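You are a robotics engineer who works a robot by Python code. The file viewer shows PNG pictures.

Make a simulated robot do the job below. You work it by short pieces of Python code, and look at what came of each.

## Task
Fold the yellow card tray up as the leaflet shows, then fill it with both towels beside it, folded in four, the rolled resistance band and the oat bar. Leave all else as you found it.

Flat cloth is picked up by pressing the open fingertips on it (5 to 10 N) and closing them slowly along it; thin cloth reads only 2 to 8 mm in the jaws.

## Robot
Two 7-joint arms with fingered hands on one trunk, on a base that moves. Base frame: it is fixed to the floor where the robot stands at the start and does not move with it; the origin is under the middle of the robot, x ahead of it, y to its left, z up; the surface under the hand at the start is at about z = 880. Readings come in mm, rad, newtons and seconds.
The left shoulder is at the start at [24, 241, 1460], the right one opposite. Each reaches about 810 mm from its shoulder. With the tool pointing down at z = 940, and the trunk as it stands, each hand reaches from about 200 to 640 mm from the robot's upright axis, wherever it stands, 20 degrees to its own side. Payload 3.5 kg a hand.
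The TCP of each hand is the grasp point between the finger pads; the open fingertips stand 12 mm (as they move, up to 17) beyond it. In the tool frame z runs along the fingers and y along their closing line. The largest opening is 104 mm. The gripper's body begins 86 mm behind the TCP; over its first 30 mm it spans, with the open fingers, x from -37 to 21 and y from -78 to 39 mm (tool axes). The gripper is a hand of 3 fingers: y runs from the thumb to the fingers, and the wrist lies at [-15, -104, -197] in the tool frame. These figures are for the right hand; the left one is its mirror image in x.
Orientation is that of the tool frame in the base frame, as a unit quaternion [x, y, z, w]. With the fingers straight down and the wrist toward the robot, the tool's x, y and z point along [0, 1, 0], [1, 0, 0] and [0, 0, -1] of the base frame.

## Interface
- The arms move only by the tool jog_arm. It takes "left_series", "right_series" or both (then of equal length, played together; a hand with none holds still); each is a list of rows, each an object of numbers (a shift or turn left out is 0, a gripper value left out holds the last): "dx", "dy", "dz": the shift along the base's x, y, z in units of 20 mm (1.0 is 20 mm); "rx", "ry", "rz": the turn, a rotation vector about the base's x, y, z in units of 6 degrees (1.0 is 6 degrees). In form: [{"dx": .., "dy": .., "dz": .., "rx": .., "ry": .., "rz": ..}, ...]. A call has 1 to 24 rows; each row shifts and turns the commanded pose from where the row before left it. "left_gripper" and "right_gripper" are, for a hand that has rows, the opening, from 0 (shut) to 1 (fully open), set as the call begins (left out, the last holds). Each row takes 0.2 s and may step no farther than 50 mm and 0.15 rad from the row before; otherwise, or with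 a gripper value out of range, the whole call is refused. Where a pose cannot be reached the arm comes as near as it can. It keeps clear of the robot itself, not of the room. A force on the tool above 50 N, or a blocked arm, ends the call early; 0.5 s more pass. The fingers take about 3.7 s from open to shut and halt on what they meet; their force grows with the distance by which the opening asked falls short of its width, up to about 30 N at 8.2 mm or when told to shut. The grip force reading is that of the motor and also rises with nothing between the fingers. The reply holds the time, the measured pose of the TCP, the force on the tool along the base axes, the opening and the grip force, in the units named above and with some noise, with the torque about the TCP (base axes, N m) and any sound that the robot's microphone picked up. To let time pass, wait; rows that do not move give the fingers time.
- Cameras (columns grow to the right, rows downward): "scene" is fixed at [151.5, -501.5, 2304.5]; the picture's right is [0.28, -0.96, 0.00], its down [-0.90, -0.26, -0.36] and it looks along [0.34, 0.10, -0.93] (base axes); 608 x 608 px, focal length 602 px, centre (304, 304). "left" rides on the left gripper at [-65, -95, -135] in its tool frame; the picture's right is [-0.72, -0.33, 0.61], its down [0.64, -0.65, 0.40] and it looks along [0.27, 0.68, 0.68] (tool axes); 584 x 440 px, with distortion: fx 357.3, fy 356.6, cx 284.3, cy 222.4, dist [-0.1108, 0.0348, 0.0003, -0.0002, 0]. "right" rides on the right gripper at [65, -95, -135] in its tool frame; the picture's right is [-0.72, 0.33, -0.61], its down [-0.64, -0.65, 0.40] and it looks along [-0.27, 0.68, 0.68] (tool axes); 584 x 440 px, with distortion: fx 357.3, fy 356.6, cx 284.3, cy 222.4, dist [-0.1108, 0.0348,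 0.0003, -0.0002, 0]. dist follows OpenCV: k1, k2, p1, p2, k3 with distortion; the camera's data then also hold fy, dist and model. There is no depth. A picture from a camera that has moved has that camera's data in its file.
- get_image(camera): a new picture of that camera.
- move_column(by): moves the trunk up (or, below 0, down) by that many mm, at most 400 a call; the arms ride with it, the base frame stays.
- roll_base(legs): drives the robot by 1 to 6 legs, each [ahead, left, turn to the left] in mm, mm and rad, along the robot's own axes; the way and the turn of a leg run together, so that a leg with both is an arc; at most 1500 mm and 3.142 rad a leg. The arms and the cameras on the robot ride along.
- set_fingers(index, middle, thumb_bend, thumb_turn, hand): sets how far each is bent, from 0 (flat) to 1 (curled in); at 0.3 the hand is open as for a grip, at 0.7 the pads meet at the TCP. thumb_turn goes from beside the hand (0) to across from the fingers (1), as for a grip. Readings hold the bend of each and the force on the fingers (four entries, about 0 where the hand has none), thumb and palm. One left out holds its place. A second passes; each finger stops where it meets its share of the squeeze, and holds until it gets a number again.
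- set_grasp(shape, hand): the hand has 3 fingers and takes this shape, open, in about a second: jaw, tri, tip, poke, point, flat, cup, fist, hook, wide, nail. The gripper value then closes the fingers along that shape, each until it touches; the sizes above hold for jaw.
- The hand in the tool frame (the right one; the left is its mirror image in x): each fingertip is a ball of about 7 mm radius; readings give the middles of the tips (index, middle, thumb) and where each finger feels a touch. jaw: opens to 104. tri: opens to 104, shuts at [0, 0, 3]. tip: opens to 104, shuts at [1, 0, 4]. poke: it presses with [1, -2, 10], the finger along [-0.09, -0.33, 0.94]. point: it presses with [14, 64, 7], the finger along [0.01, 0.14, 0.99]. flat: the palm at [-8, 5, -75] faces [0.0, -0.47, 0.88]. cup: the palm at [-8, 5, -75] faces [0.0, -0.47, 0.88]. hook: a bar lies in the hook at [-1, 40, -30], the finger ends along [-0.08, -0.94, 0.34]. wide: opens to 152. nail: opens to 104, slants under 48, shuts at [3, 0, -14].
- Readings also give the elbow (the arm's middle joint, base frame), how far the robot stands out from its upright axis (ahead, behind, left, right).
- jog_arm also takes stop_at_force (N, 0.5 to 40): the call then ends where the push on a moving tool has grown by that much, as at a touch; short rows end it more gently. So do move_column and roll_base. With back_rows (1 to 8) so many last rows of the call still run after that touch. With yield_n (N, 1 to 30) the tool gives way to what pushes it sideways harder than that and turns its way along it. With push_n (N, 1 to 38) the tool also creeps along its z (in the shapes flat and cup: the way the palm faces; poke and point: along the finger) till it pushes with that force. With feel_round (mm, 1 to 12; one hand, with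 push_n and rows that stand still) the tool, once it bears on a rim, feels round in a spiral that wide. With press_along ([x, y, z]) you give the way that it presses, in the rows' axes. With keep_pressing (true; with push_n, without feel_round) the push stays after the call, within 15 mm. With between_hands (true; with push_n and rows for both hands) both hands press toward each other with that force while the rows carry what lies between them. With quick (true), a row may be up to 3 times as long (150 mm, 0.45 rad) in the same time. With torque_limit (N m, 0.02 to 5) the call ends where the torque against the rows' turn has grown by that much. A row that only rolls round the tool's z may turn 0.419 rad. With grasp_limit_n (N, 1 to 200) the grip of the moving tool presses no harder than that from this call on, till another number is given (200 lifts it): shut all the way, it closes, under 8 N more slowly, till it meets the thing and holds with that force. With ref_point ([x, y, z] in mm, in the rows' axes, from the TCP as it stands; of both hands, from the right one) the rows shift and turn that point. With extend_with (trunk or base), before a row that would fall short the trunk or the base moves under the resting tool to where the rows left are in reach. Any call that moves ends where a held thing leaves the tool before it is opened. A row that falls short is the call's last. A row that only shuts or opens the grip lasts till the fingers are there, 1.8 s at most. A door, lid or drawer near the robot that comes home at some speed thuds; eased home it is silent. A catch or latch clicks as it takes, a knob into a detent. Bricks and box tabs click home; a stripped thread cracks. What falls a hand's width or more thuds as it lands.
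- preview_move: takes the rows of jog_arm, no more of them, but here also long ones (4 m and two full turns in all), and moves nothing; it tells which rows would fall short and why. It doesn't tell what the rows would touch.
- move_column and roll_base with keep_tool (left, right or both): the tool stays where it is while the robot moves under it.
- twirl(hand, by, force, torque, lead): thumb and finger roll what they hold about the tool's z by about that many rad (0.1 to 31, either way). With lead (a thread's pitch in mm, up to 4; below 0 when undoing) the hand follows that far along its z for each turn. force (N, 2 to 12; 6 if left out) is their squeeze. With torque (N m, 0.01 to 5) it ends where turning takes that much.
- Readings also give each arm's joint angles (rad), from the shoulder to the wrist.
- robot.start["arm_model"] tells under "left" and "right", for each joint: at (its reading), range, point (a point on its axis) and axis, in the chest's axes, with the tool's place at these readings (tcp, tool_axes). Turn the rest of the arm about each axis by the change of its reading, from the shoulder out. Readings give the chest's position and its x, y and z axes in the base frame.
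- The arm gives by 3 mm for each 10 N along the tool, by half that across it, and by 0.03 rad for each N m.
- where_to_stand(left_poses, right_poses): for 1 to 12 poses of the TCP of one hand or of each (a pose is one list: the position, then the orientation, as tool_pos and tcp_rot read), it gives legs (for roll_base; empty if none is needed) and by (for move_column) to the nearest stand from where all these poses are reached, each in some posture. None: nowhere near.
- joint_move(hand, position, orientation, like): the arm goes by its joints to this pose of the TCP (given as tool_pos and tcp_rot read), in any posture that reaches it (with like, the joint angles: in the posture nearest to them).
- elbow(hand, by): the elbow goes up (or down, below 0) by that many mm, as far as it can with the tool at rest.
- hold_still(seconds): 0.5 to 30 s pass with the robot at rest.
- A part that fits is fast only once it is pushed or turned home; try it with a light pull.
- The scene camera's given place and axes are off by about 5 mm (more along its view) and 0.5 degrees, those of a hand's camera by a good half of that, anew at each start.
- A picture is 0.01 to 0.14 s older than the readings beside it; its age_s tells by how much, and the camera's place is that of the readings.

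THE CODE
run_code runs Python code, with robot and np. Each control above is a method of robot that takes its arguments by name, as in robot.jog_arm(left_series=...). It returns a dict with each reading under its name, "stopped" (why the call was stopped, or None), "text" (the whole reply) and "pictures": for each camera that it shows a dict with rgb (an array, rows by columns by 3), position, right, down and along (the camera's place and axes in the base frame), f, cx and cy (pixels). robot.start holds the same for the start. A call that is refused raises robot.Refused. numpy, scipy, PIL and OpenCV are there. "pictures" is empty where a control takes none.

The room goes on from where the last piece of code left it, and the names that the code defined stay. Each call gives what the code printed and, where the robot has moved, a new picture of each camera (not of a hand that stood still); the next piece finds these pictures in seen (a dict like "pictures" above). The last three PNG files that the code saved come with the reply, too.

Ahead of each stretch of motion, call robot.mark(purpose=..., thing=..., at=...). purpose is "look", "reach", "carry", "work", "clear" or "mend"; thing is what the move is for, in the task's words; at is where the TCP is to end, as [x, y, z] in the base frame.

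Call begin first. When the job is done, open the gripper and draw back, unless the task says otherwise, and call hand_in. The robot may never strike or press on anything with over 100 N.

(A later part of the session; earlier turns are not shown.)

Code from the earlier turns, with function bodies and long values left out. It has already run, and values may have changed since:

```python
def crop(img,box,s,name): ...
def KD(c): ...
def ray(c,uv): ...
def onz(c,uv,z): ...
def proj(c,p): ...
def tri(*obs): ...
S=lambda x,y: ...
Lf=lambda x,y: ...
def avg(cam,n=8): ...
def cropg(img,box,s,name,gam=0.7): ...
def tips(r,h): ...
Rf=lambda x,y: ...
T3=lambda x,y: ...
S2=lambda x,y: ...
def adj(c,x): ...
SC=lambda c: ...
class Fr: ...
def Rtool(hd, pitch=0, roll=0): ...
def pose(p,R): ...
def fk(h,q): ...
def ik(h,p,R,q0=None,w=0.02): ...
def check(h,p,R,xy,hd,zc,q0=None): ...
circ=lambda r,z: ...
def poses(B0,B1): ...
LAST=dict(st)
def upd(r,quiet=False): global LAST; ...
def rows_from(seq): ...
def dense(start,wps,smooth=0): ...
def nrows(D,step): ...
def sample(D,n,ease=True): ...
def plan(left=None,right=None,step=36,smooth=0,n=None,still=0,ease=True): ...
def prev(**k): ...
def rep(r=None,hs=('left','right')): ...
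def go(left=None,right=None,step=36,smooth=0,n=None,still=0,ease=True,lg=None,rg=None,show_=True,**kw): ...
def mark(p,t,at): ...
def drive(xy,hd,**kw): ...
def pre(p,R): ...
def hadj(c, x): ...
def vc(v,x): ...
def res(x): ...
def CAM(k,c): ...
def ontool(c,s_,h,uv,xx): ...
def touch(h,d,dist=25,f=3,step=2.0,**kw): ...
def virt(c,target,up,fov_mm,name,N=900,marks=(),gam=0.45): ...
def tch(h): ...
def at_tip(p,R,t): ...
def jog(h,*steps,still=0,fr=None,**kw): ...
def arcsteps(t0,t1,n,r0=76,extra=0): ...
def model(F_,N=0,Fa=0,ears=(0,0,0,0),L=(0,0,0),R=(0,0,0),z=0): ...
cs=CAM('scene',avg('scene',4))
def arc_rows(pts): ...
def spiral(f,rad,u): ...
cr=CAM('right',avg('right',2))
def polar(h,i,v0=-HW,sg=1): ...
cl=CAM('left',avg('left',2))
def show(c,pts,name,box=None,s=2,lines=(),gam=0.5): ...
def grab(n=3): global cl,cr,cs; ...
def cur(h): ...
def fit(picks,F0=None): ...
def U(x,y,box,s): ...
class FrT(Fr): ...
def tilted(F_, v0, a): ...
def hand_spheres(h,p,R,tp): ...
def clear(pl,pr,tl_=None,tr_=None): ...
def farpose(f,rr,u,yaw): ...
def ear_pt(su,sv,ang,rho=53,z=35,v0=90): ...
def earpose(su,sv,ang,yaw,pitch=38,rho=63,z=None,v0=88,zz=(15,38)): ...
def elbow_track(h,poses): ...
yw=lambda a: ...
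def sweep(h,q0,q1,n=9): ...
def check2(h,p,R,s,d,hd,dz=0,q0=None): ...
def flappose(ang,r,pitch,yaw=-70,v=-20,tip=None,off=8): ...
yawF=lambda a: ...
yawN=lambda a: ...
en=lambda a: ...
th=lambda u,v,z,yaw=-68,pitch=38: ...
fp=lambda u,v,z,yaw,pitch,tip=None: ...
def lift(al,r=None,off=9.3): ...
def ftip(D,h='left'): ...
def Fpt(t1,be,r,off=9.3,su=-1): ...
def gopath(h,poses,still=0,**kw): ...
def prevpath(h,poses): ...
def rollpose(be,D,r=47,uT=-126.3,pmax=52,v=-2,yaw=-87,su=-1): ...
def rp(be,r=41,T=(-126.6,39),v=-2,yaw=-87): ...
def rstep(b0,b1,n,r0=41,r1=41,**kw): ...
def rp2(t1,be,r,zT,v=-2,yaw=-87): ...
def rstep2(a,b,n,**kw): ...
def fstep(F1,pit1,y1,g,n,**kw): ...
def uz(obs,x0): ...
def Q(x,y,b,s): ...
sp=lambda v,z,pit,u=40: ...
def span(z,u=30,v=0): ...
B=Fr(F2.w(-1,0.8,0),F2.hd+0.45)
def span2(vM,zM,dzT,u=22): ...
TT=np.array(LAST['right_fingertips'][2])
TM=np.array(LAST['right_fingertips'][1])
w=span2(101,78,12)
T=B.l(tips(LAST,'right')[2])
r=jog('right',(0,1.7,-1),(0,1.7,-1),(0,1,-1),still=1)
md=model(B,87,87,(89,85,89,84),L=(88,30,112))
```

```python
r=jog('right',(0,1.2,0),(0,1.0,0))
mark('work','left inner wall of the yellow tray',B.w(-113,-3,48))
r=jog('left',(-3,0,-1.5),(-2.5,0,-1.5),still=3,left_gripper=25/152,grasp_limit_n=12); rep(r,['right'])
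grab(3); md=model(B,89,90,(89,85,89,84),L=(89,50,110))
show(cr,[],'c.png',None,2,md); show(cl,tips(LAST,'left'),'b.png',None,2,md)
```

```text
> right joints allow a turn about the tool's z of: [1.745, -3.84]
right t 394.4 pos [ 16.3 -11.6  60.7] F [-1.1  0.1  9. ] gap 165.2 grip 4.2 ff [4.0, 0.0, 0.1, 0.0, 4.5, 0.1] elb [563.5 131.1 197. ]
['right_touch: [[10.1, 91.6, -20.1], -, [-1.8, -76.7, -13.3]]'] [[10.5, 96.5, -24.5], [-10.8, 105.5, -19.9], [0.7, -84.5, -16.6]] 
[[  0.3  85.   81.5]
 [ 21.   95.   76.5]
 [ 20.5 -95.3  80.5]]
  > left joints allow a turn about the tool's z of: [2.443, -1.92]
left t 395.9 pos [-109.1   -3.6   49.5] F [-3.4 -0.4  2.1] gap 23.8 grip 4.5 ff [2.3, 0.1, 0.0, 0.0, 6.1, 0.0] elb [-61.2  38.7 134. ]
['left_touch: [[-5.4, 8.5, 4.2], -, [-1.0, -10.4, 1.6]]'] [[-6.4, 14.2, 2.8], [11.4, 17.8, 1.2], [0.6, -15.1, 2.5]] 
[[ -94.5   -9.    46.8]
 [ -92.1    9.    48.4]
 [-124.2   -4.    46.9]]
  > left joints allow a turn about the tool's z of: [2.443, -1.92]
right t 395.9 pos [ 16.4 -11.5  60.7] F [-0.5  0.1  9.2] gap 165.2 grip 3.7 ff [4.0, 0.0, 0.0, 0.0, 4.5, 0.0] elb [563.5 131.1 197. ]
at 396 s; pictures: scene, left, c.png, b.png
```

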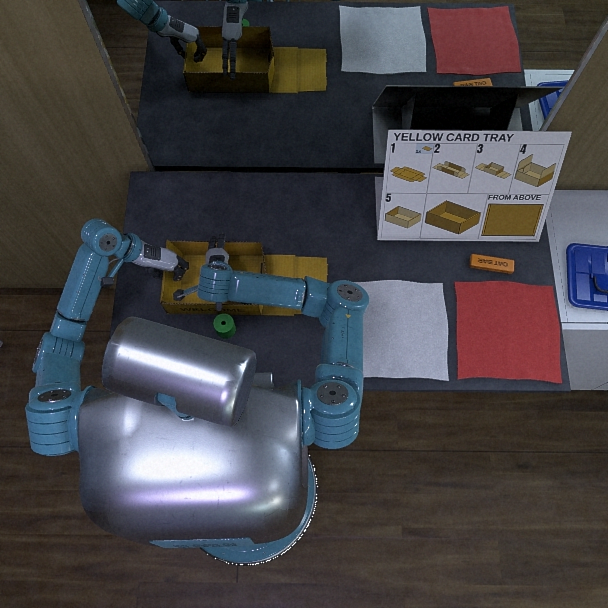

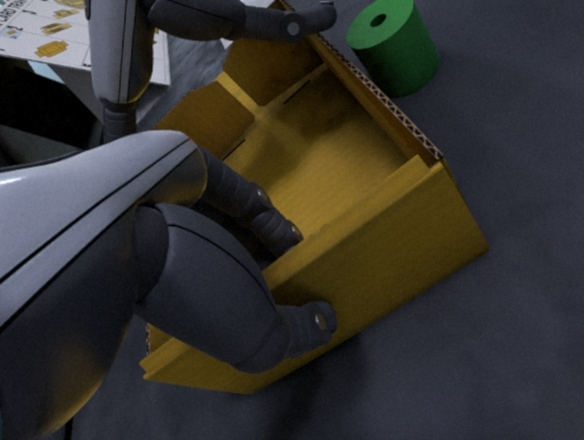

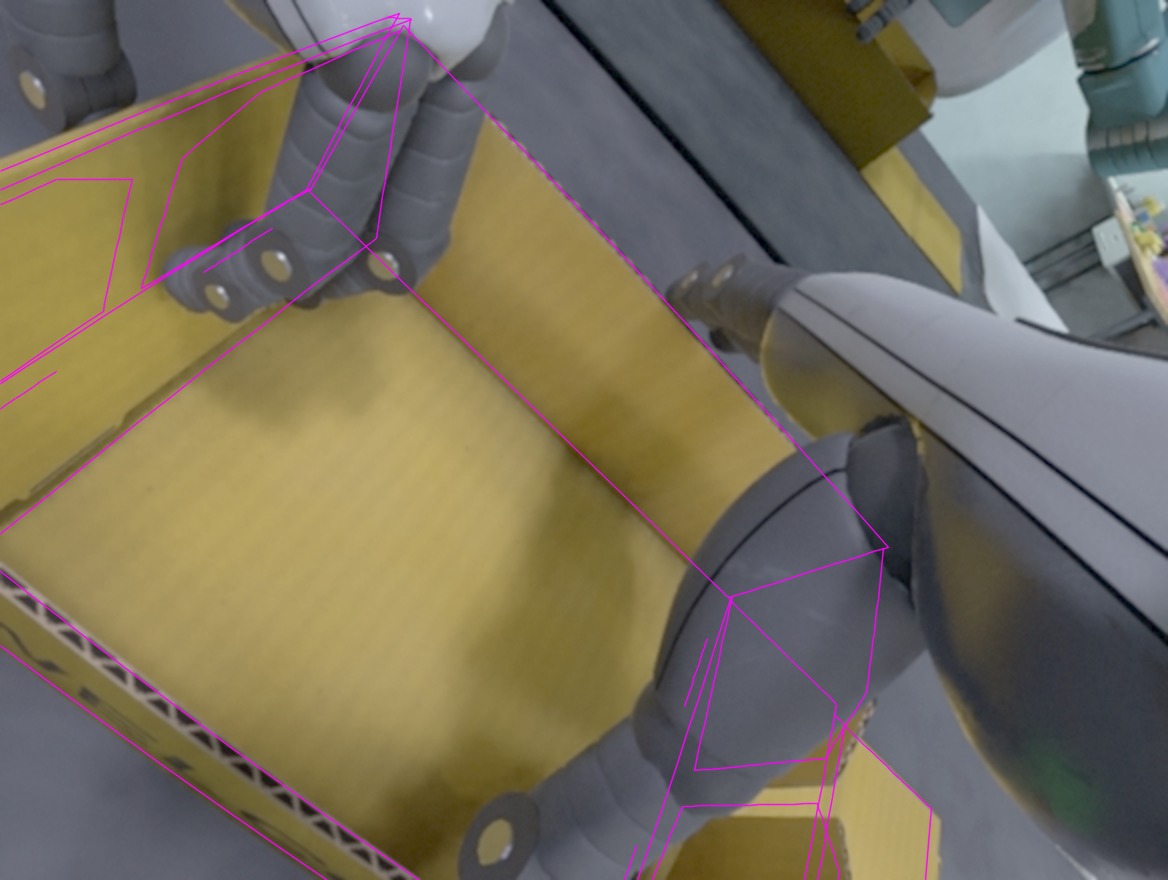

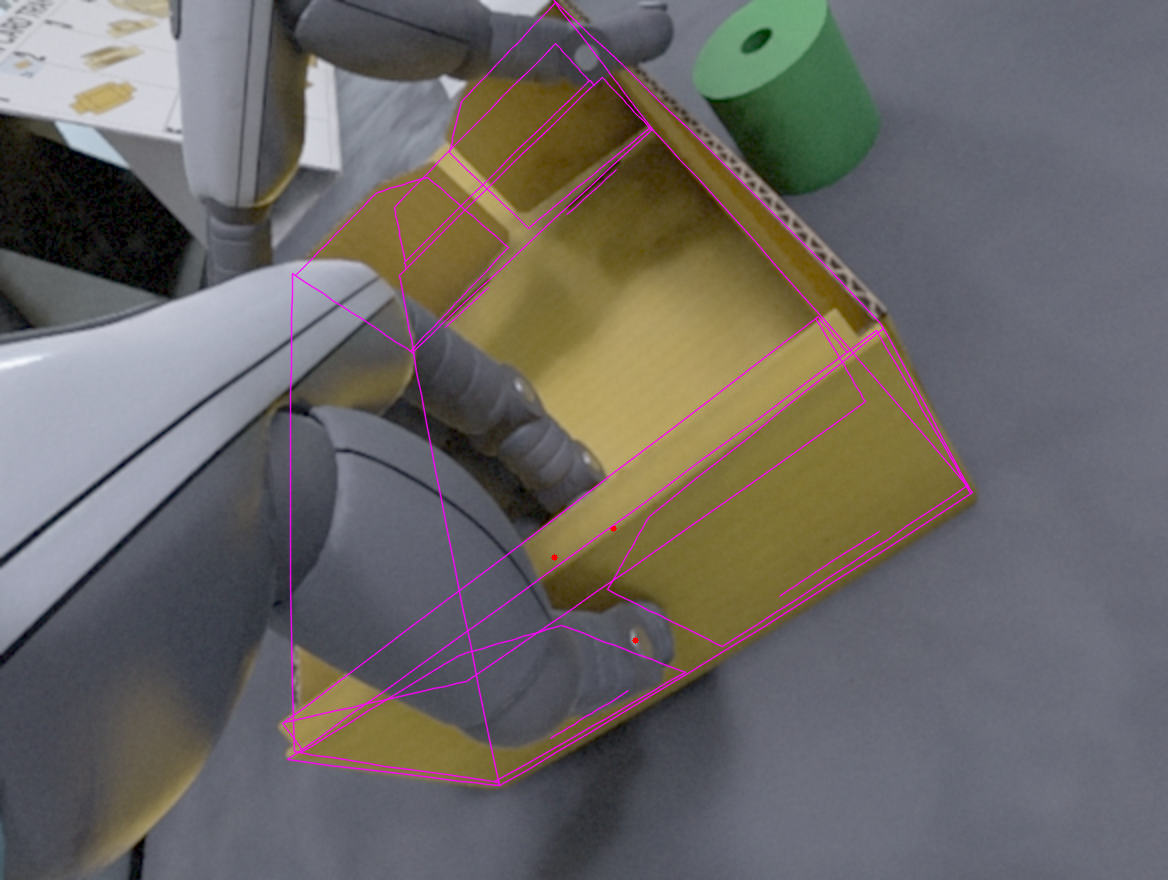

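```python
r=jog('left',(-3,0,-0.5),(-2.5,0,-0.5),still=7,left_gripper=0.0,grasp_limit_n=12); rep(r,['right'])
grab(4); md=model(B,89,90,(89,85,89,84),L=(90,70,110))
show(cr,[],'c.png',None,2,md); show(cl,tips(LAST,'left'),'b.png',None,2,md)
```

```text
> left joints allow a turn about the tool's z of: [2.443, -1.92]
left t 397.8 pos [-113.2   -3.8   48.2] F [-1.2  0.4  1.7] gap 15.7 grip 12.3 ff [5.2, 1.8, 0.1, 0.0, 8.4, 0.0] elb [-63.7  37.3 134. ]
['left_touch: [[-5.0, 6.8, 3.7], [12.2, 7.4, 4.1], [-1.7, -5.7, 3.0]]'] [[-6.1, 12.0, 2.5], [11.6, 14.8, 3.1], [0.3, -11.2, 2.4]] 
[[-100.8   -9.1   45.8]
 [ -99.1    8.7   45.2]
 [-124.3   -4.3   45.7]]
  > left joints allow a turn about the tool's z of: [2.443, -1.92]
right t 397.8 pos [ 16.5 -11.4  60.7] F [-0.9  0.5  9.2] gap 165.2 grip 4.2 ff [4.0, 0.0, 0.0, 0.1, 4.5, 0.0] elb [563.5 131.1 197. ]
at 398 s; pictures: scene, left, c.png, b.png
```

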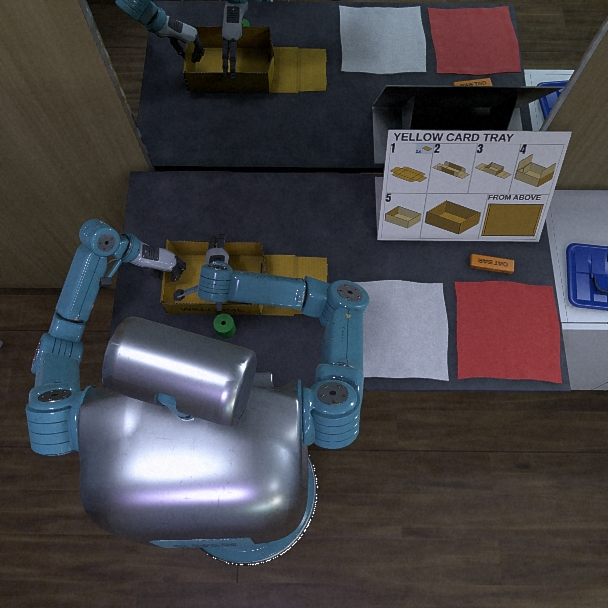

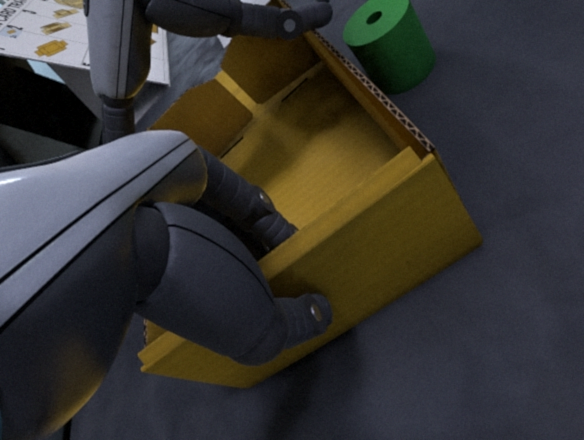

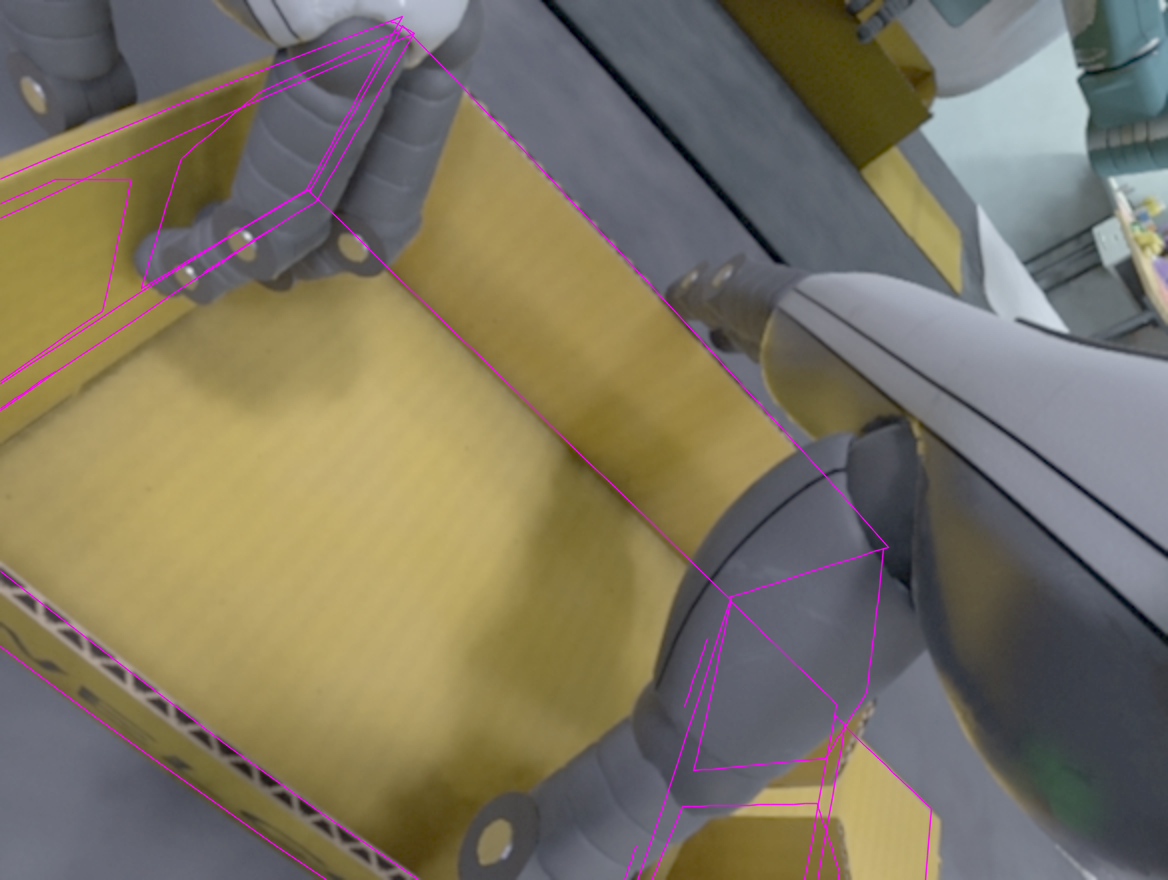

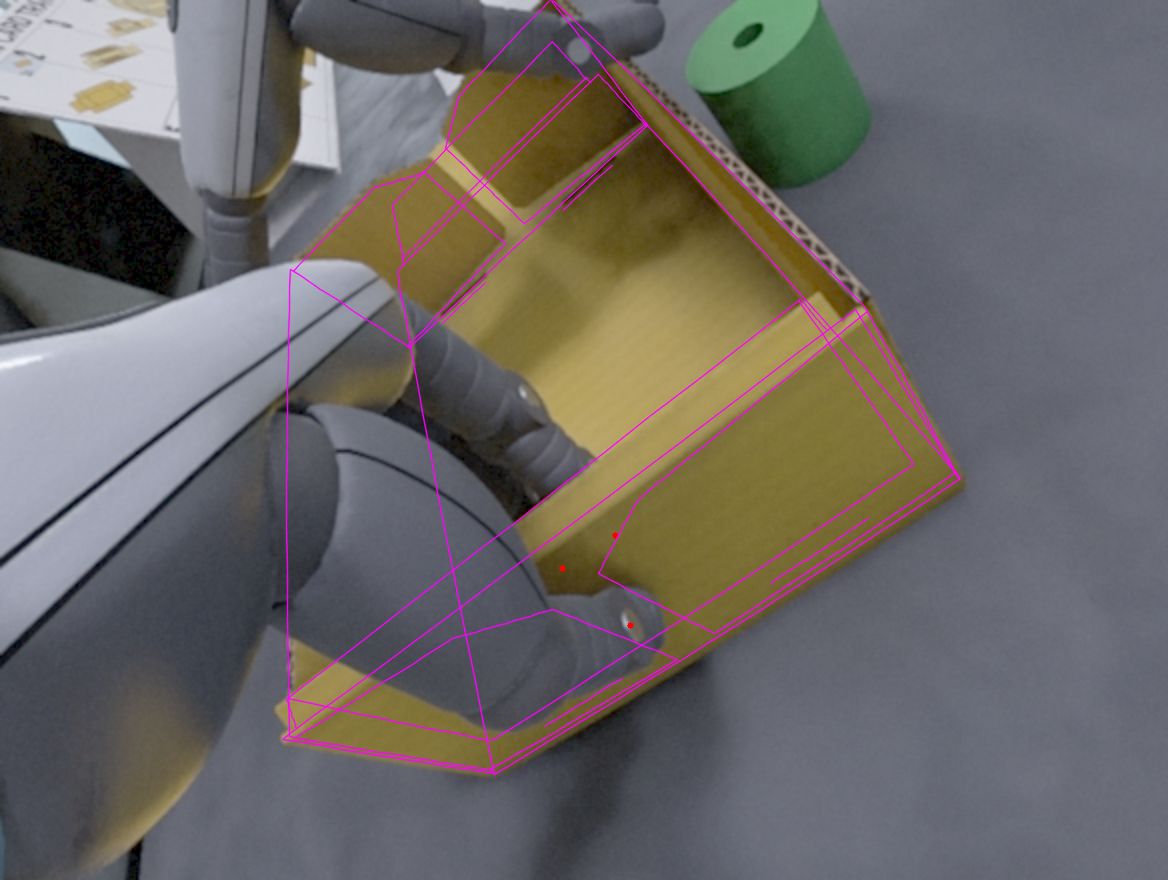

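```python
r=jog('left',(-1,0,0.5),(-0.7,0,0.5),still=8,left_gripper=0.0,grasp_limit_n=20); rep(r,['right'])
grab(4); md=model(B,89,90,(89,85,89,84),L=(90,70,110))
show(cr,[],'c.png',(0,50,240,260),4,md); show(cl,tips(LAST,'left'),'b.png',None,2,md)
```

```text
> left joints allow a turn about the tool's z of: [2.443, -1.92]
left t 400.5 pos [-114.2   -3.5   48.6] F [ 0.4 -1.1 -0.2] gap 11.5 grip 20.1 ff [9.2, 5.8, 0.0, 0.0, 14.9, 0.0] elb [-64.6  37.6 135. ]
['left_touch: [[-6.0, 5.9, 3.5], [12.6, 7.3, 3.4], [-1.2, -4.3, 2.7]]'] [[-7.5, 9.8, 2.4], [11.0, 12.0, 3.5], [-0.7, -9.4, 2.1]] 
[[-103.9  -10.4   46.3]
 [-102.9    8.2   45.2]
 [-123.5   -4.8   46.4]]
  > left joints allow a turn about the tool's z of: [2.443, -1.92]
right t 400.5 pos [ 16.6 -11.5  60.6] F [-1.1  0.5  9. ] gap 165.2 grip 4.3 ff [4.0, 0.0, 0.1, 0.0, 4.7, 0.0] elb [563.5 131.1 197. ]
at 401 s; pictures: scene, left, c.png, b.png
```

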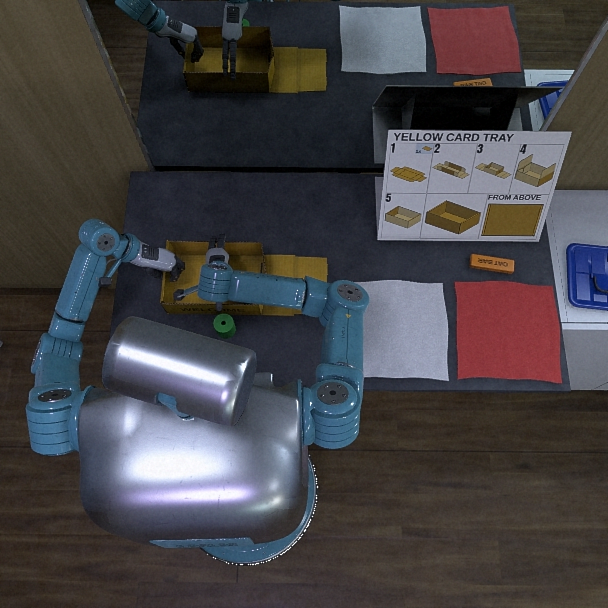

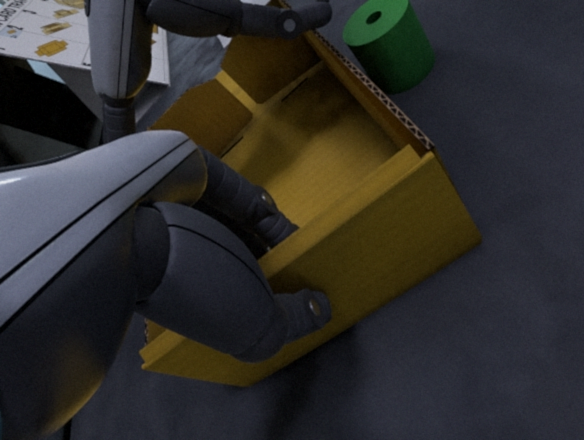

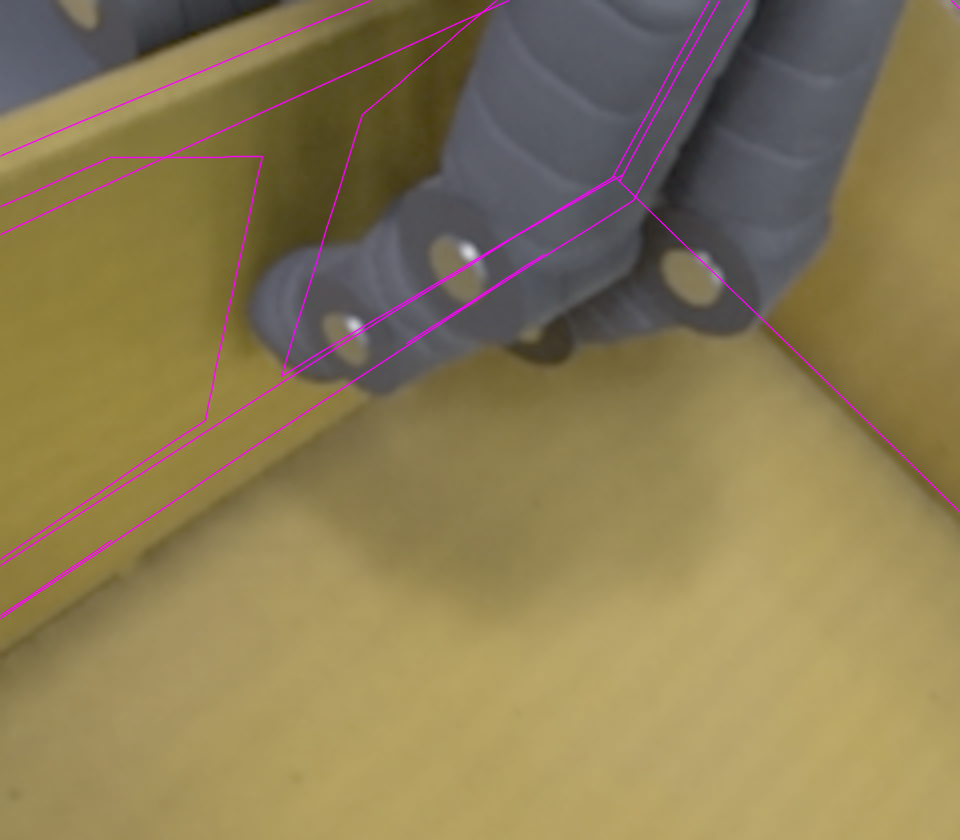

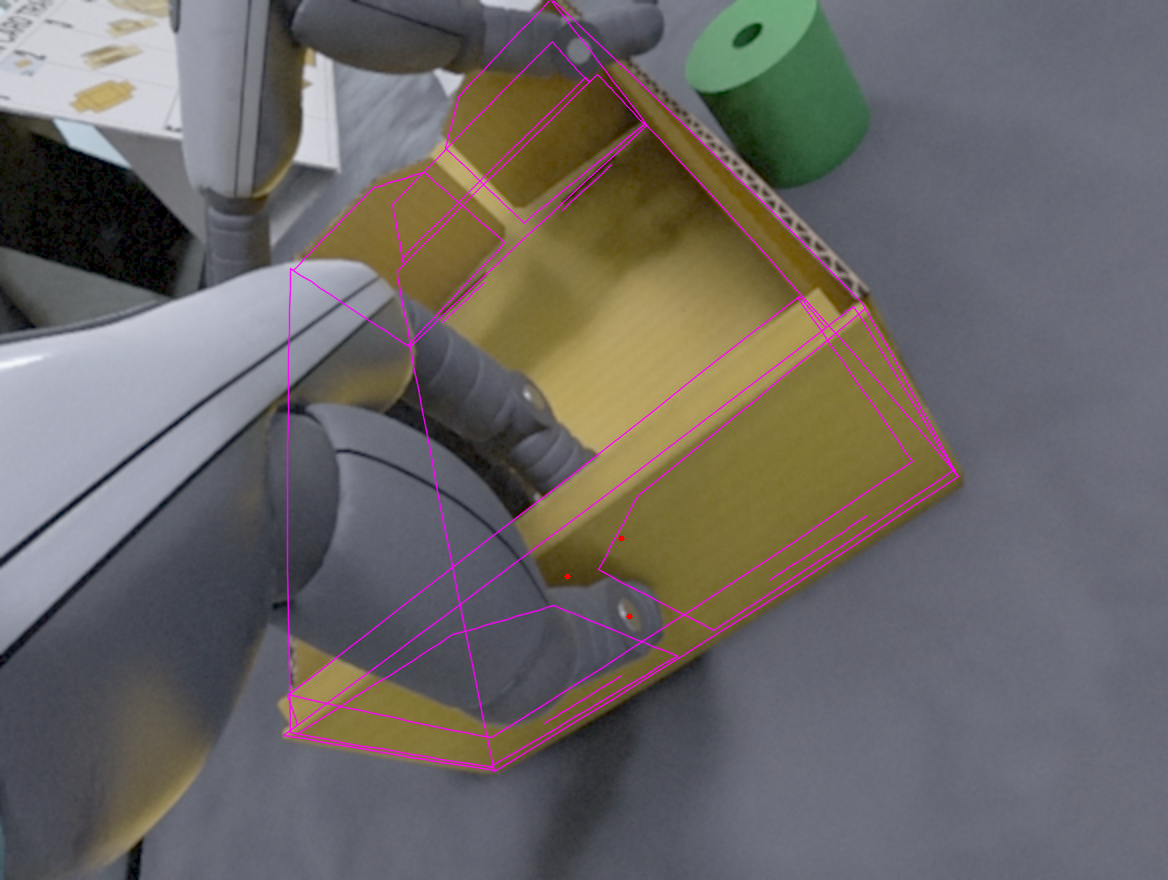

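```python
r=jog('left',(2,0,0),(1.5,0,-3),(1,0,-6),(0.5,0,-7),(0,0,-5),left_gripper=25/152,grasp_limit_n=20)
r=jog('left',(-2.5,0,0),(-2,0,0),(-0.7,0,0),still=9,left_gripper=0.0,grasp_limit_n=20); rep(r,['right'])
grab(4); md=model(B,89,90,(89,85,89,84),L=(90,70,110))
show(cr,[],'c.png',(0,50,240,260),4,md); show(cl,tips(LAST,'left'),'b.png',None,2,md)
```

```text
> left joints allow a turn about the tool's z of: [2.443, -1.745]
left t 402.7 pos [-108.9   -3.1   28.2] F [0.7 0.  0.4] gap 26.6 grip 0.0 ff [0.6, 0.9, 0.0, 0.1, 0.0, 0.0] elb [-60.9  32.4 129. ]
['left_touch: [[-4.9, 14.1, 6.2], [11.2, 15.5, 6.0], -]'] [[-6.3, 20.8, 4.5], [10.5, 21.1, 3.6], [-0.4, -19.6, 2.7]] 
[[ -87.7   -8.1   23.9]
 [ -88.5    8.7   24.8]
 [-128.4   -4.8   25.3]]
  > left joints allow a turn about the tool's z of: [2.443, -1.745]
left t 405.2 pos [-116.6   -2.8   26.2] F [-3.5  0.6  0.6] gap 12.0 grip 19.8 ff [9.5, 3.8, 0.0, 0.0, 16.5, 0.0] elb [-64.7  30.3 129. ]
['left_touch: [[-6.0, 10.3, 4.6], [11.5, 11.0, 3.6], [-0.8, -0.6, 2.5]]'] [[-5.8, 14.7, 2.8], [10.7, 15.9, 2.7], [0.1, -5.5, 1.8]] 
[[-101.5   -7.6   23.5]
 [-101.5    8.9   23.6]
 [-122.1   -3.1   24.4]]
  > left joints allow a turn about the tool's z of: [2.443, -1.745]
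right t 405.2 pos [ 17.  -11.4  60.5] F [ 0.7 -0.1  9.3] gap 164.9 grip 4.3 ff [3.9, 0.0, 0.0, 0.0, 5.1, 0.1] elb [563.5 131.1 197. ]
at 405 s; pictures: scene, left, c.png, b.png
```

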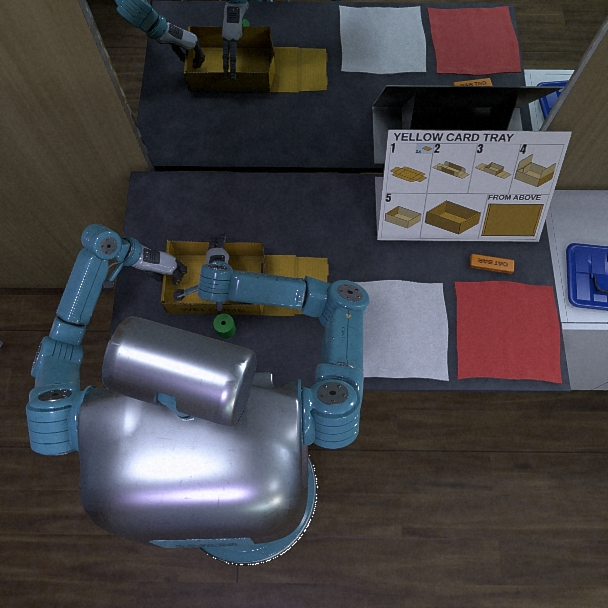

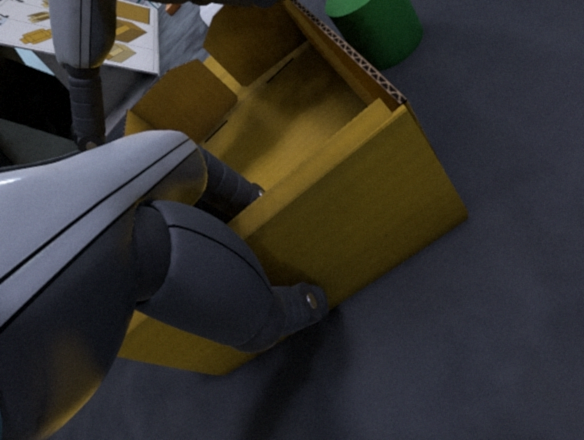

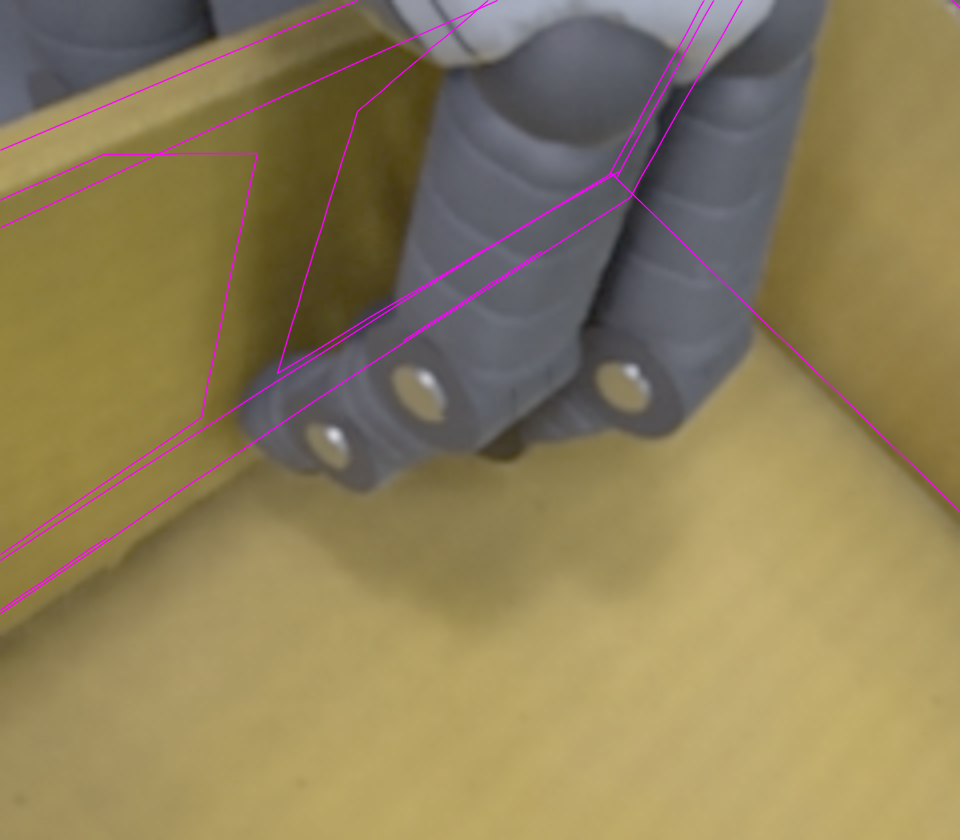

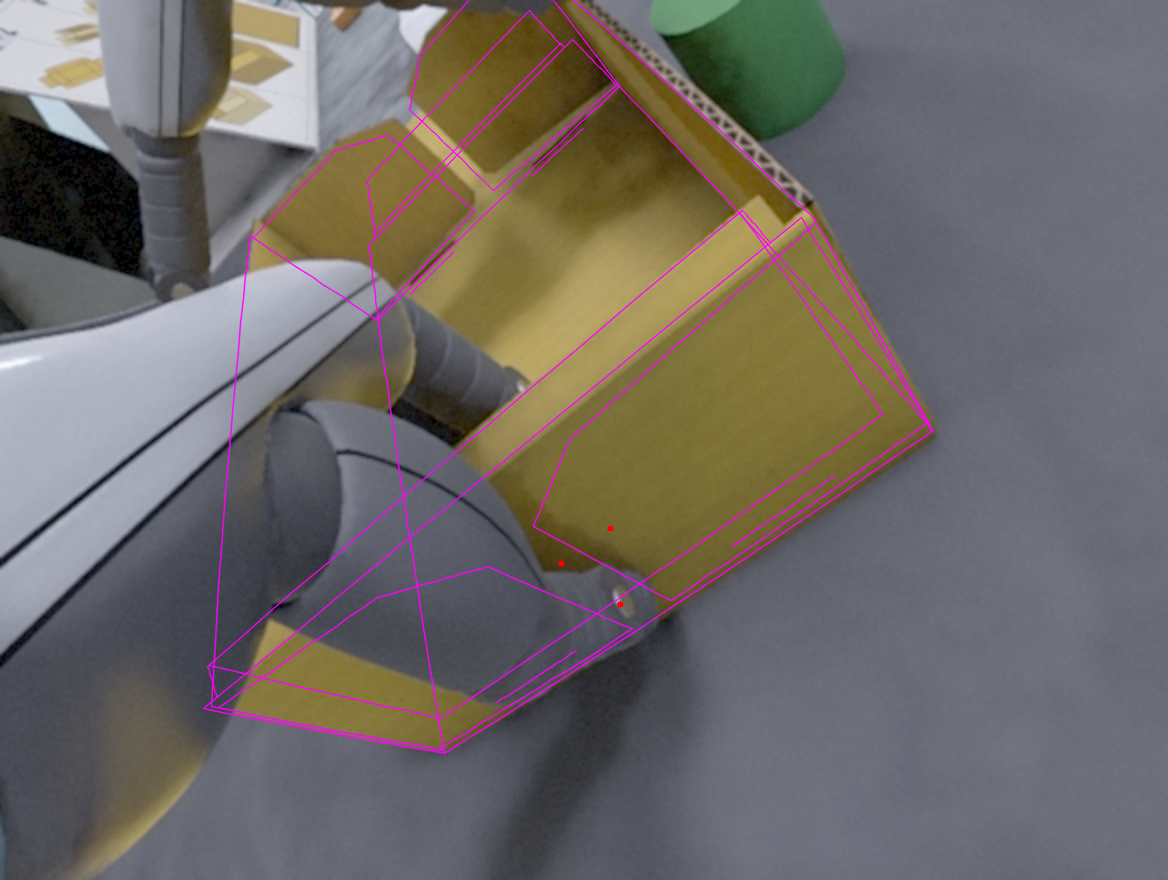

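```python
r=jog('left',(-0.7,0,-1.5),(0,0,-1.5),(0,0,-1.5),(0,0,-1.5),(0,0,-1.5),(0,0,-1.5),(0,0,-1),still=3); rep(r,['right'])
grab(4); md=model(B,89,90,(89,85,89,84),L=(90,70,110))
show(cr,[],'c.png',(0,50,240,260),4,md); show(cl,tips(LAST,'left'),'b.png',None,2,md)
```

```text
> left joints allow a turn about the tool's z of: [2.443, -1.745]
left t 407.3 pos [-117.1   -2.5   24.1] F [-6.4 -2.6 12.7] gap 12.6 grip 20.1 ff [9.7, 3.3, 0.0, 0.1, 19.3, 0.0] elb [-64.9  29.3 129. ]
['left_touch: [[-5.9, 7.9, 2.8], [11.3, 9.1, 1.3], [-0.8, -0.8, 1.1]]'] [[-5.6, 13.0, 2.5], [11.0, 15.5, 1.7], [0.2, -5.1, 0.5]] 
[[-103.8   -7.2   21.7]
 [-102.4    9.6   22.6]
 [-122.2   -2.6   23.5]]
  > left joints allow a turn about the tool's z of: [2.443, -1.745]
right t 407.3 pos [ 17.  -11.7  60.6] F [0.5 1.3 8.6] gap 164.9 grip 4.1 ff [4.4, 0.0, 0.0, 0.0, 4.4, 0.1] elb [563.5 131.1 197. ]
at 407 s; pictures: scene, c.png, b.png
```

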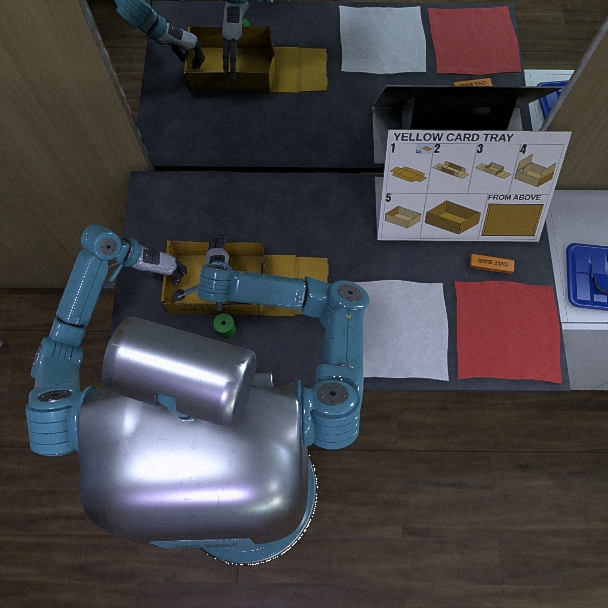

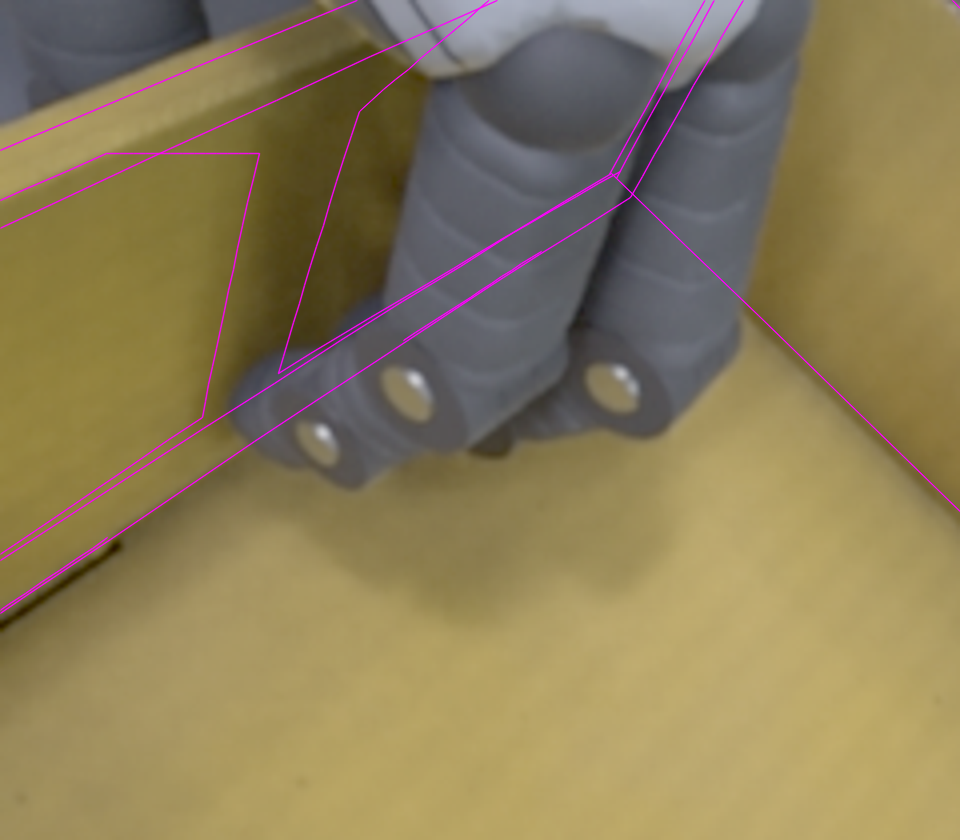

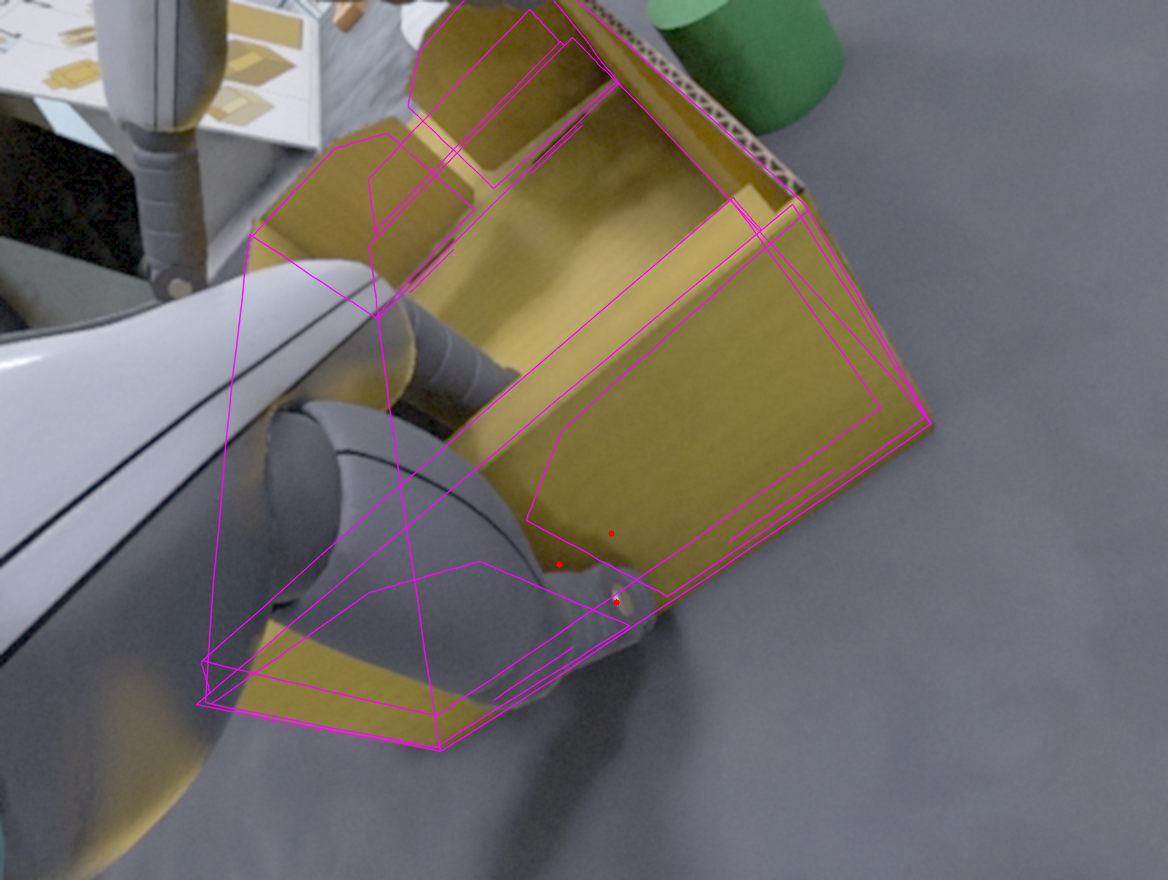

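```python
print(LAST['text']); print([k for k in r.keys()])
grab(8); show(cr,[],'c.png',(0,160,90,230),12); show(cl,[],'b.png',(340,70,440,150),10)
```

```text
clock: 407.3
left_tool_pos: [615.6, -20.2, 906.1]
left_tcp_rot: [0.985, 0.17, 0.003, 0.006]
left_ft_force: [-4.2, 5.5, 12.7]
left_mean force: [-4.06, 5.56, 12.57]
left_ft_torque: [-0.06, 0.02, -0.02]
left_finger_gap: 12.6
left_grip_force: 20.1
left_shape: wide
left_bend: [0.67, 0.65, 0.68, 1.0]
left_finger forces: [9.7, 3.3, 0.0, 0.1, 19.3, 0.0]
left_fingertips: [[-5.6, 13.0, 2.5], [11.0, 15.5, 1.7], [0.2, -5.1, 0.5]]
left_touch: [[-5.9, 7.9, 2.8], [11.3, 9.1, 1.3], [-0.8, -0.8, 1.1]]
left_joint angles: [0.663, 0.398, -0.428, 1.644, 1.171, -1.623, -0.937]
left_elbow: [331.0, 110.0, 1011.0]
right_tool_pos: [642.9, -151.9, 942.6]
right_tcp_rot: [0.581, 0.813, -0.015, -0.012]
right_ft_force: [1.4, -0.1, 8.6]
right_mean force: [1.47, -0.08, 8.71]
right_ft_torque: [-0.01, 0.02, -0.02]
right_finger_gap: 164.9
right_grip_force: 4.1
right_shape: fingers
right_bend: [0.01, 0.0, 0.0, 1.0]
right_finger forces: [4.4, 0.0, 0.0, 0.0, 4.4, 0.1]
right_fingertips: [[9.8, 94.6, -23.8], [-10.8, 105.5, -19.9], [-0.6, -84.8, -17.0]]
right_touch: [[9.8, 91.4, -20.6], -, [-0.8, -76.2, -14.3]]
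right_joint angles: [1.094, 0.239, -1.29, 1.911, 0.447, -1.761, 1.347]
right_elbow: [602.0, -466.0, 1079.0]
left joints allow a turn about the tool's z of: [2.443, -1.745]
trunk travel left (down, up): [-332.0, 423.0]
robot x, y, heading: [219.2, -289.1, 0.309]
stands out: [560.0, 240.0, 420.0, 340.0]
chest position: [251.9, -278.8, 1238.3]
chest axes: [[0.9476, 0.3027, -0.1018], [-0.3043, 0.9526, -0.0003], [0.0968, 0.0313, 0.9948]]
['stopped', 'text', 'clock', 'left_tool_pos', 'left_tcp_rot', 'left_ft_force', 'left_mean force', 'left_ft_torque', 'left_finger_gap', 'left_grip_force', 'left_shape', 'left_bend', 'left_finger forces', 'left_fingertips', 'left_touch', 'left_joint angles', 'left_elbow', 'right_tool_pos', 'right_tcp_rot', 'right_ft_force', 'right_mean force', 'right_ft_torque', 'right_finger_gap', 'right_grip_force', 'right_shape', 'right_bend', 'right_finger forces', 'right_fingertips', 'right_touch', 'right_joint angles', 'right_elbow', "left joints allow a turn about the tool's z of", 'trunk travel left (down, up)', 'robot x, y, heading', 'stands out', 'chest position', 'chest axes', 'pictures']
at 407 s; pictures: c.png, b.png
```

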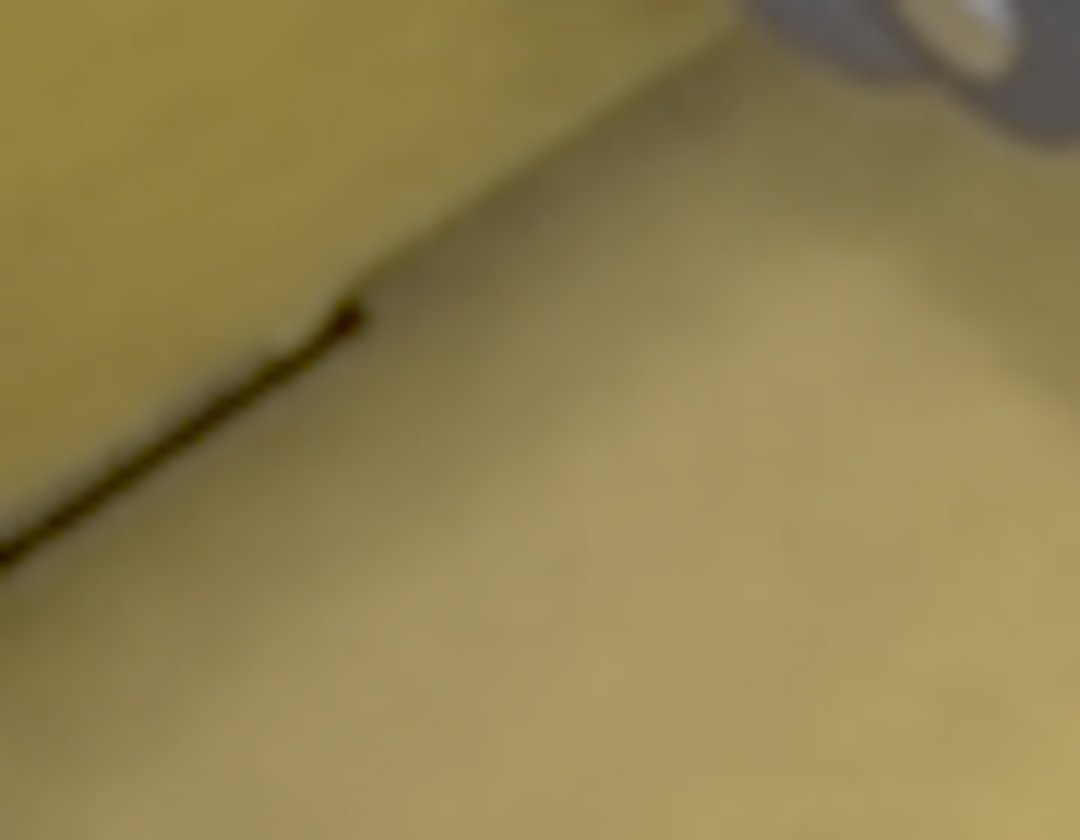

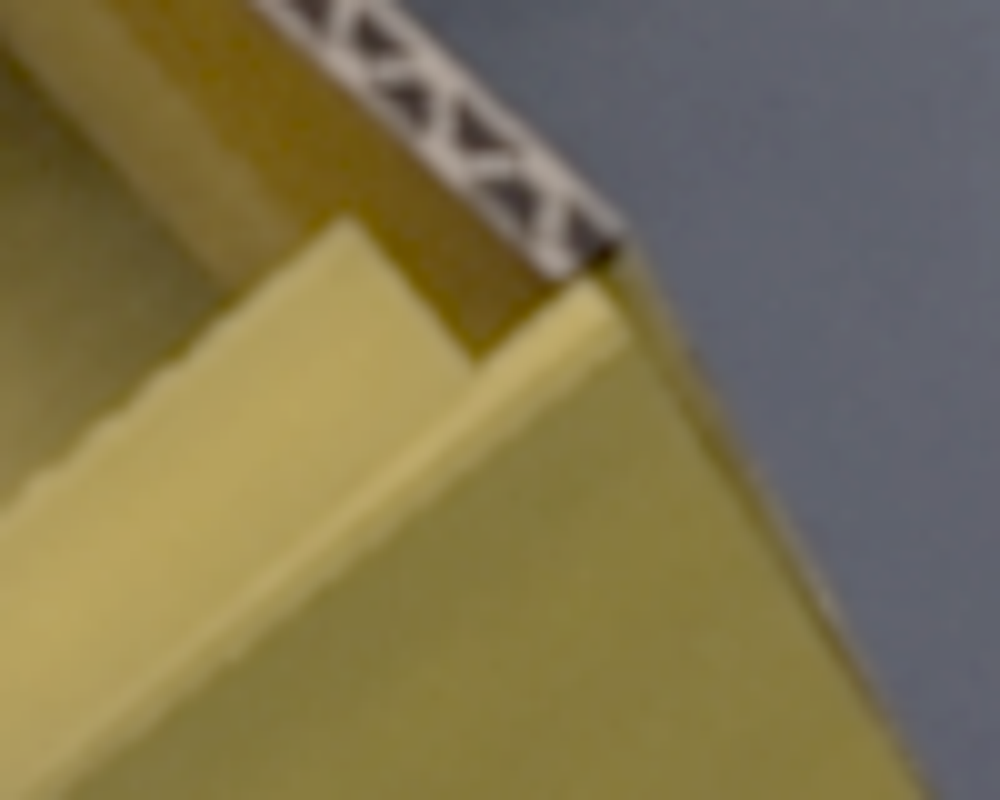

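```python
r=jog('left',(-1.5,0,-1.5),(-1.5,0,-1.5),(-0.5,0,-1.5),(0,0,-1.5),(0,0,-1.5),(0,0,-1.5),still=3); rep(r,['right'])
grab(6); show(cr,[],'c.png',(0,160,90,230),12); show(cl,[],'b.png',None,2)
```

```text
> left joints allow a turn about the tool's z of: [2.443, -1.745]
left t 409.2 pos [-117.9   -2.3   19.6] F [-1.8 -2.2 20.4] gap 13.4 grip 20.2 ff [12.8, 5.3, 0.0, 0.1, 19.5, 0.1] elb [-65.5  27.4 128. ]
['left_touch: [[-5.7, 9.4, 3.3], [11.5, 9.3, 1.5], [-0.6, -0.4, 0.6]]'] [[-5.6, 13.0, 2.5], [11.0, 15.5, 1.7], [-0.2, -4.3, 1.0]] 
[[-104.5   -7.    17.3]
 [-103.1    9.7   18.3]
 [-122.2   -2.7   18.5]]
  > left joints allow a turn about the tool's z of: [2.443, -1.745]
right t 409.2 pos [ 17.3 -11.9  60.7] F [-0.2  1.9  8. ] gap 164.9 grip 4.5 ff [4.6, 0.0, 0.0, 0.0, 4.0, 0.1] elb [563.5 131.1 197. ]
at 409 s; pictures: scene, left, c.png, b.png
```

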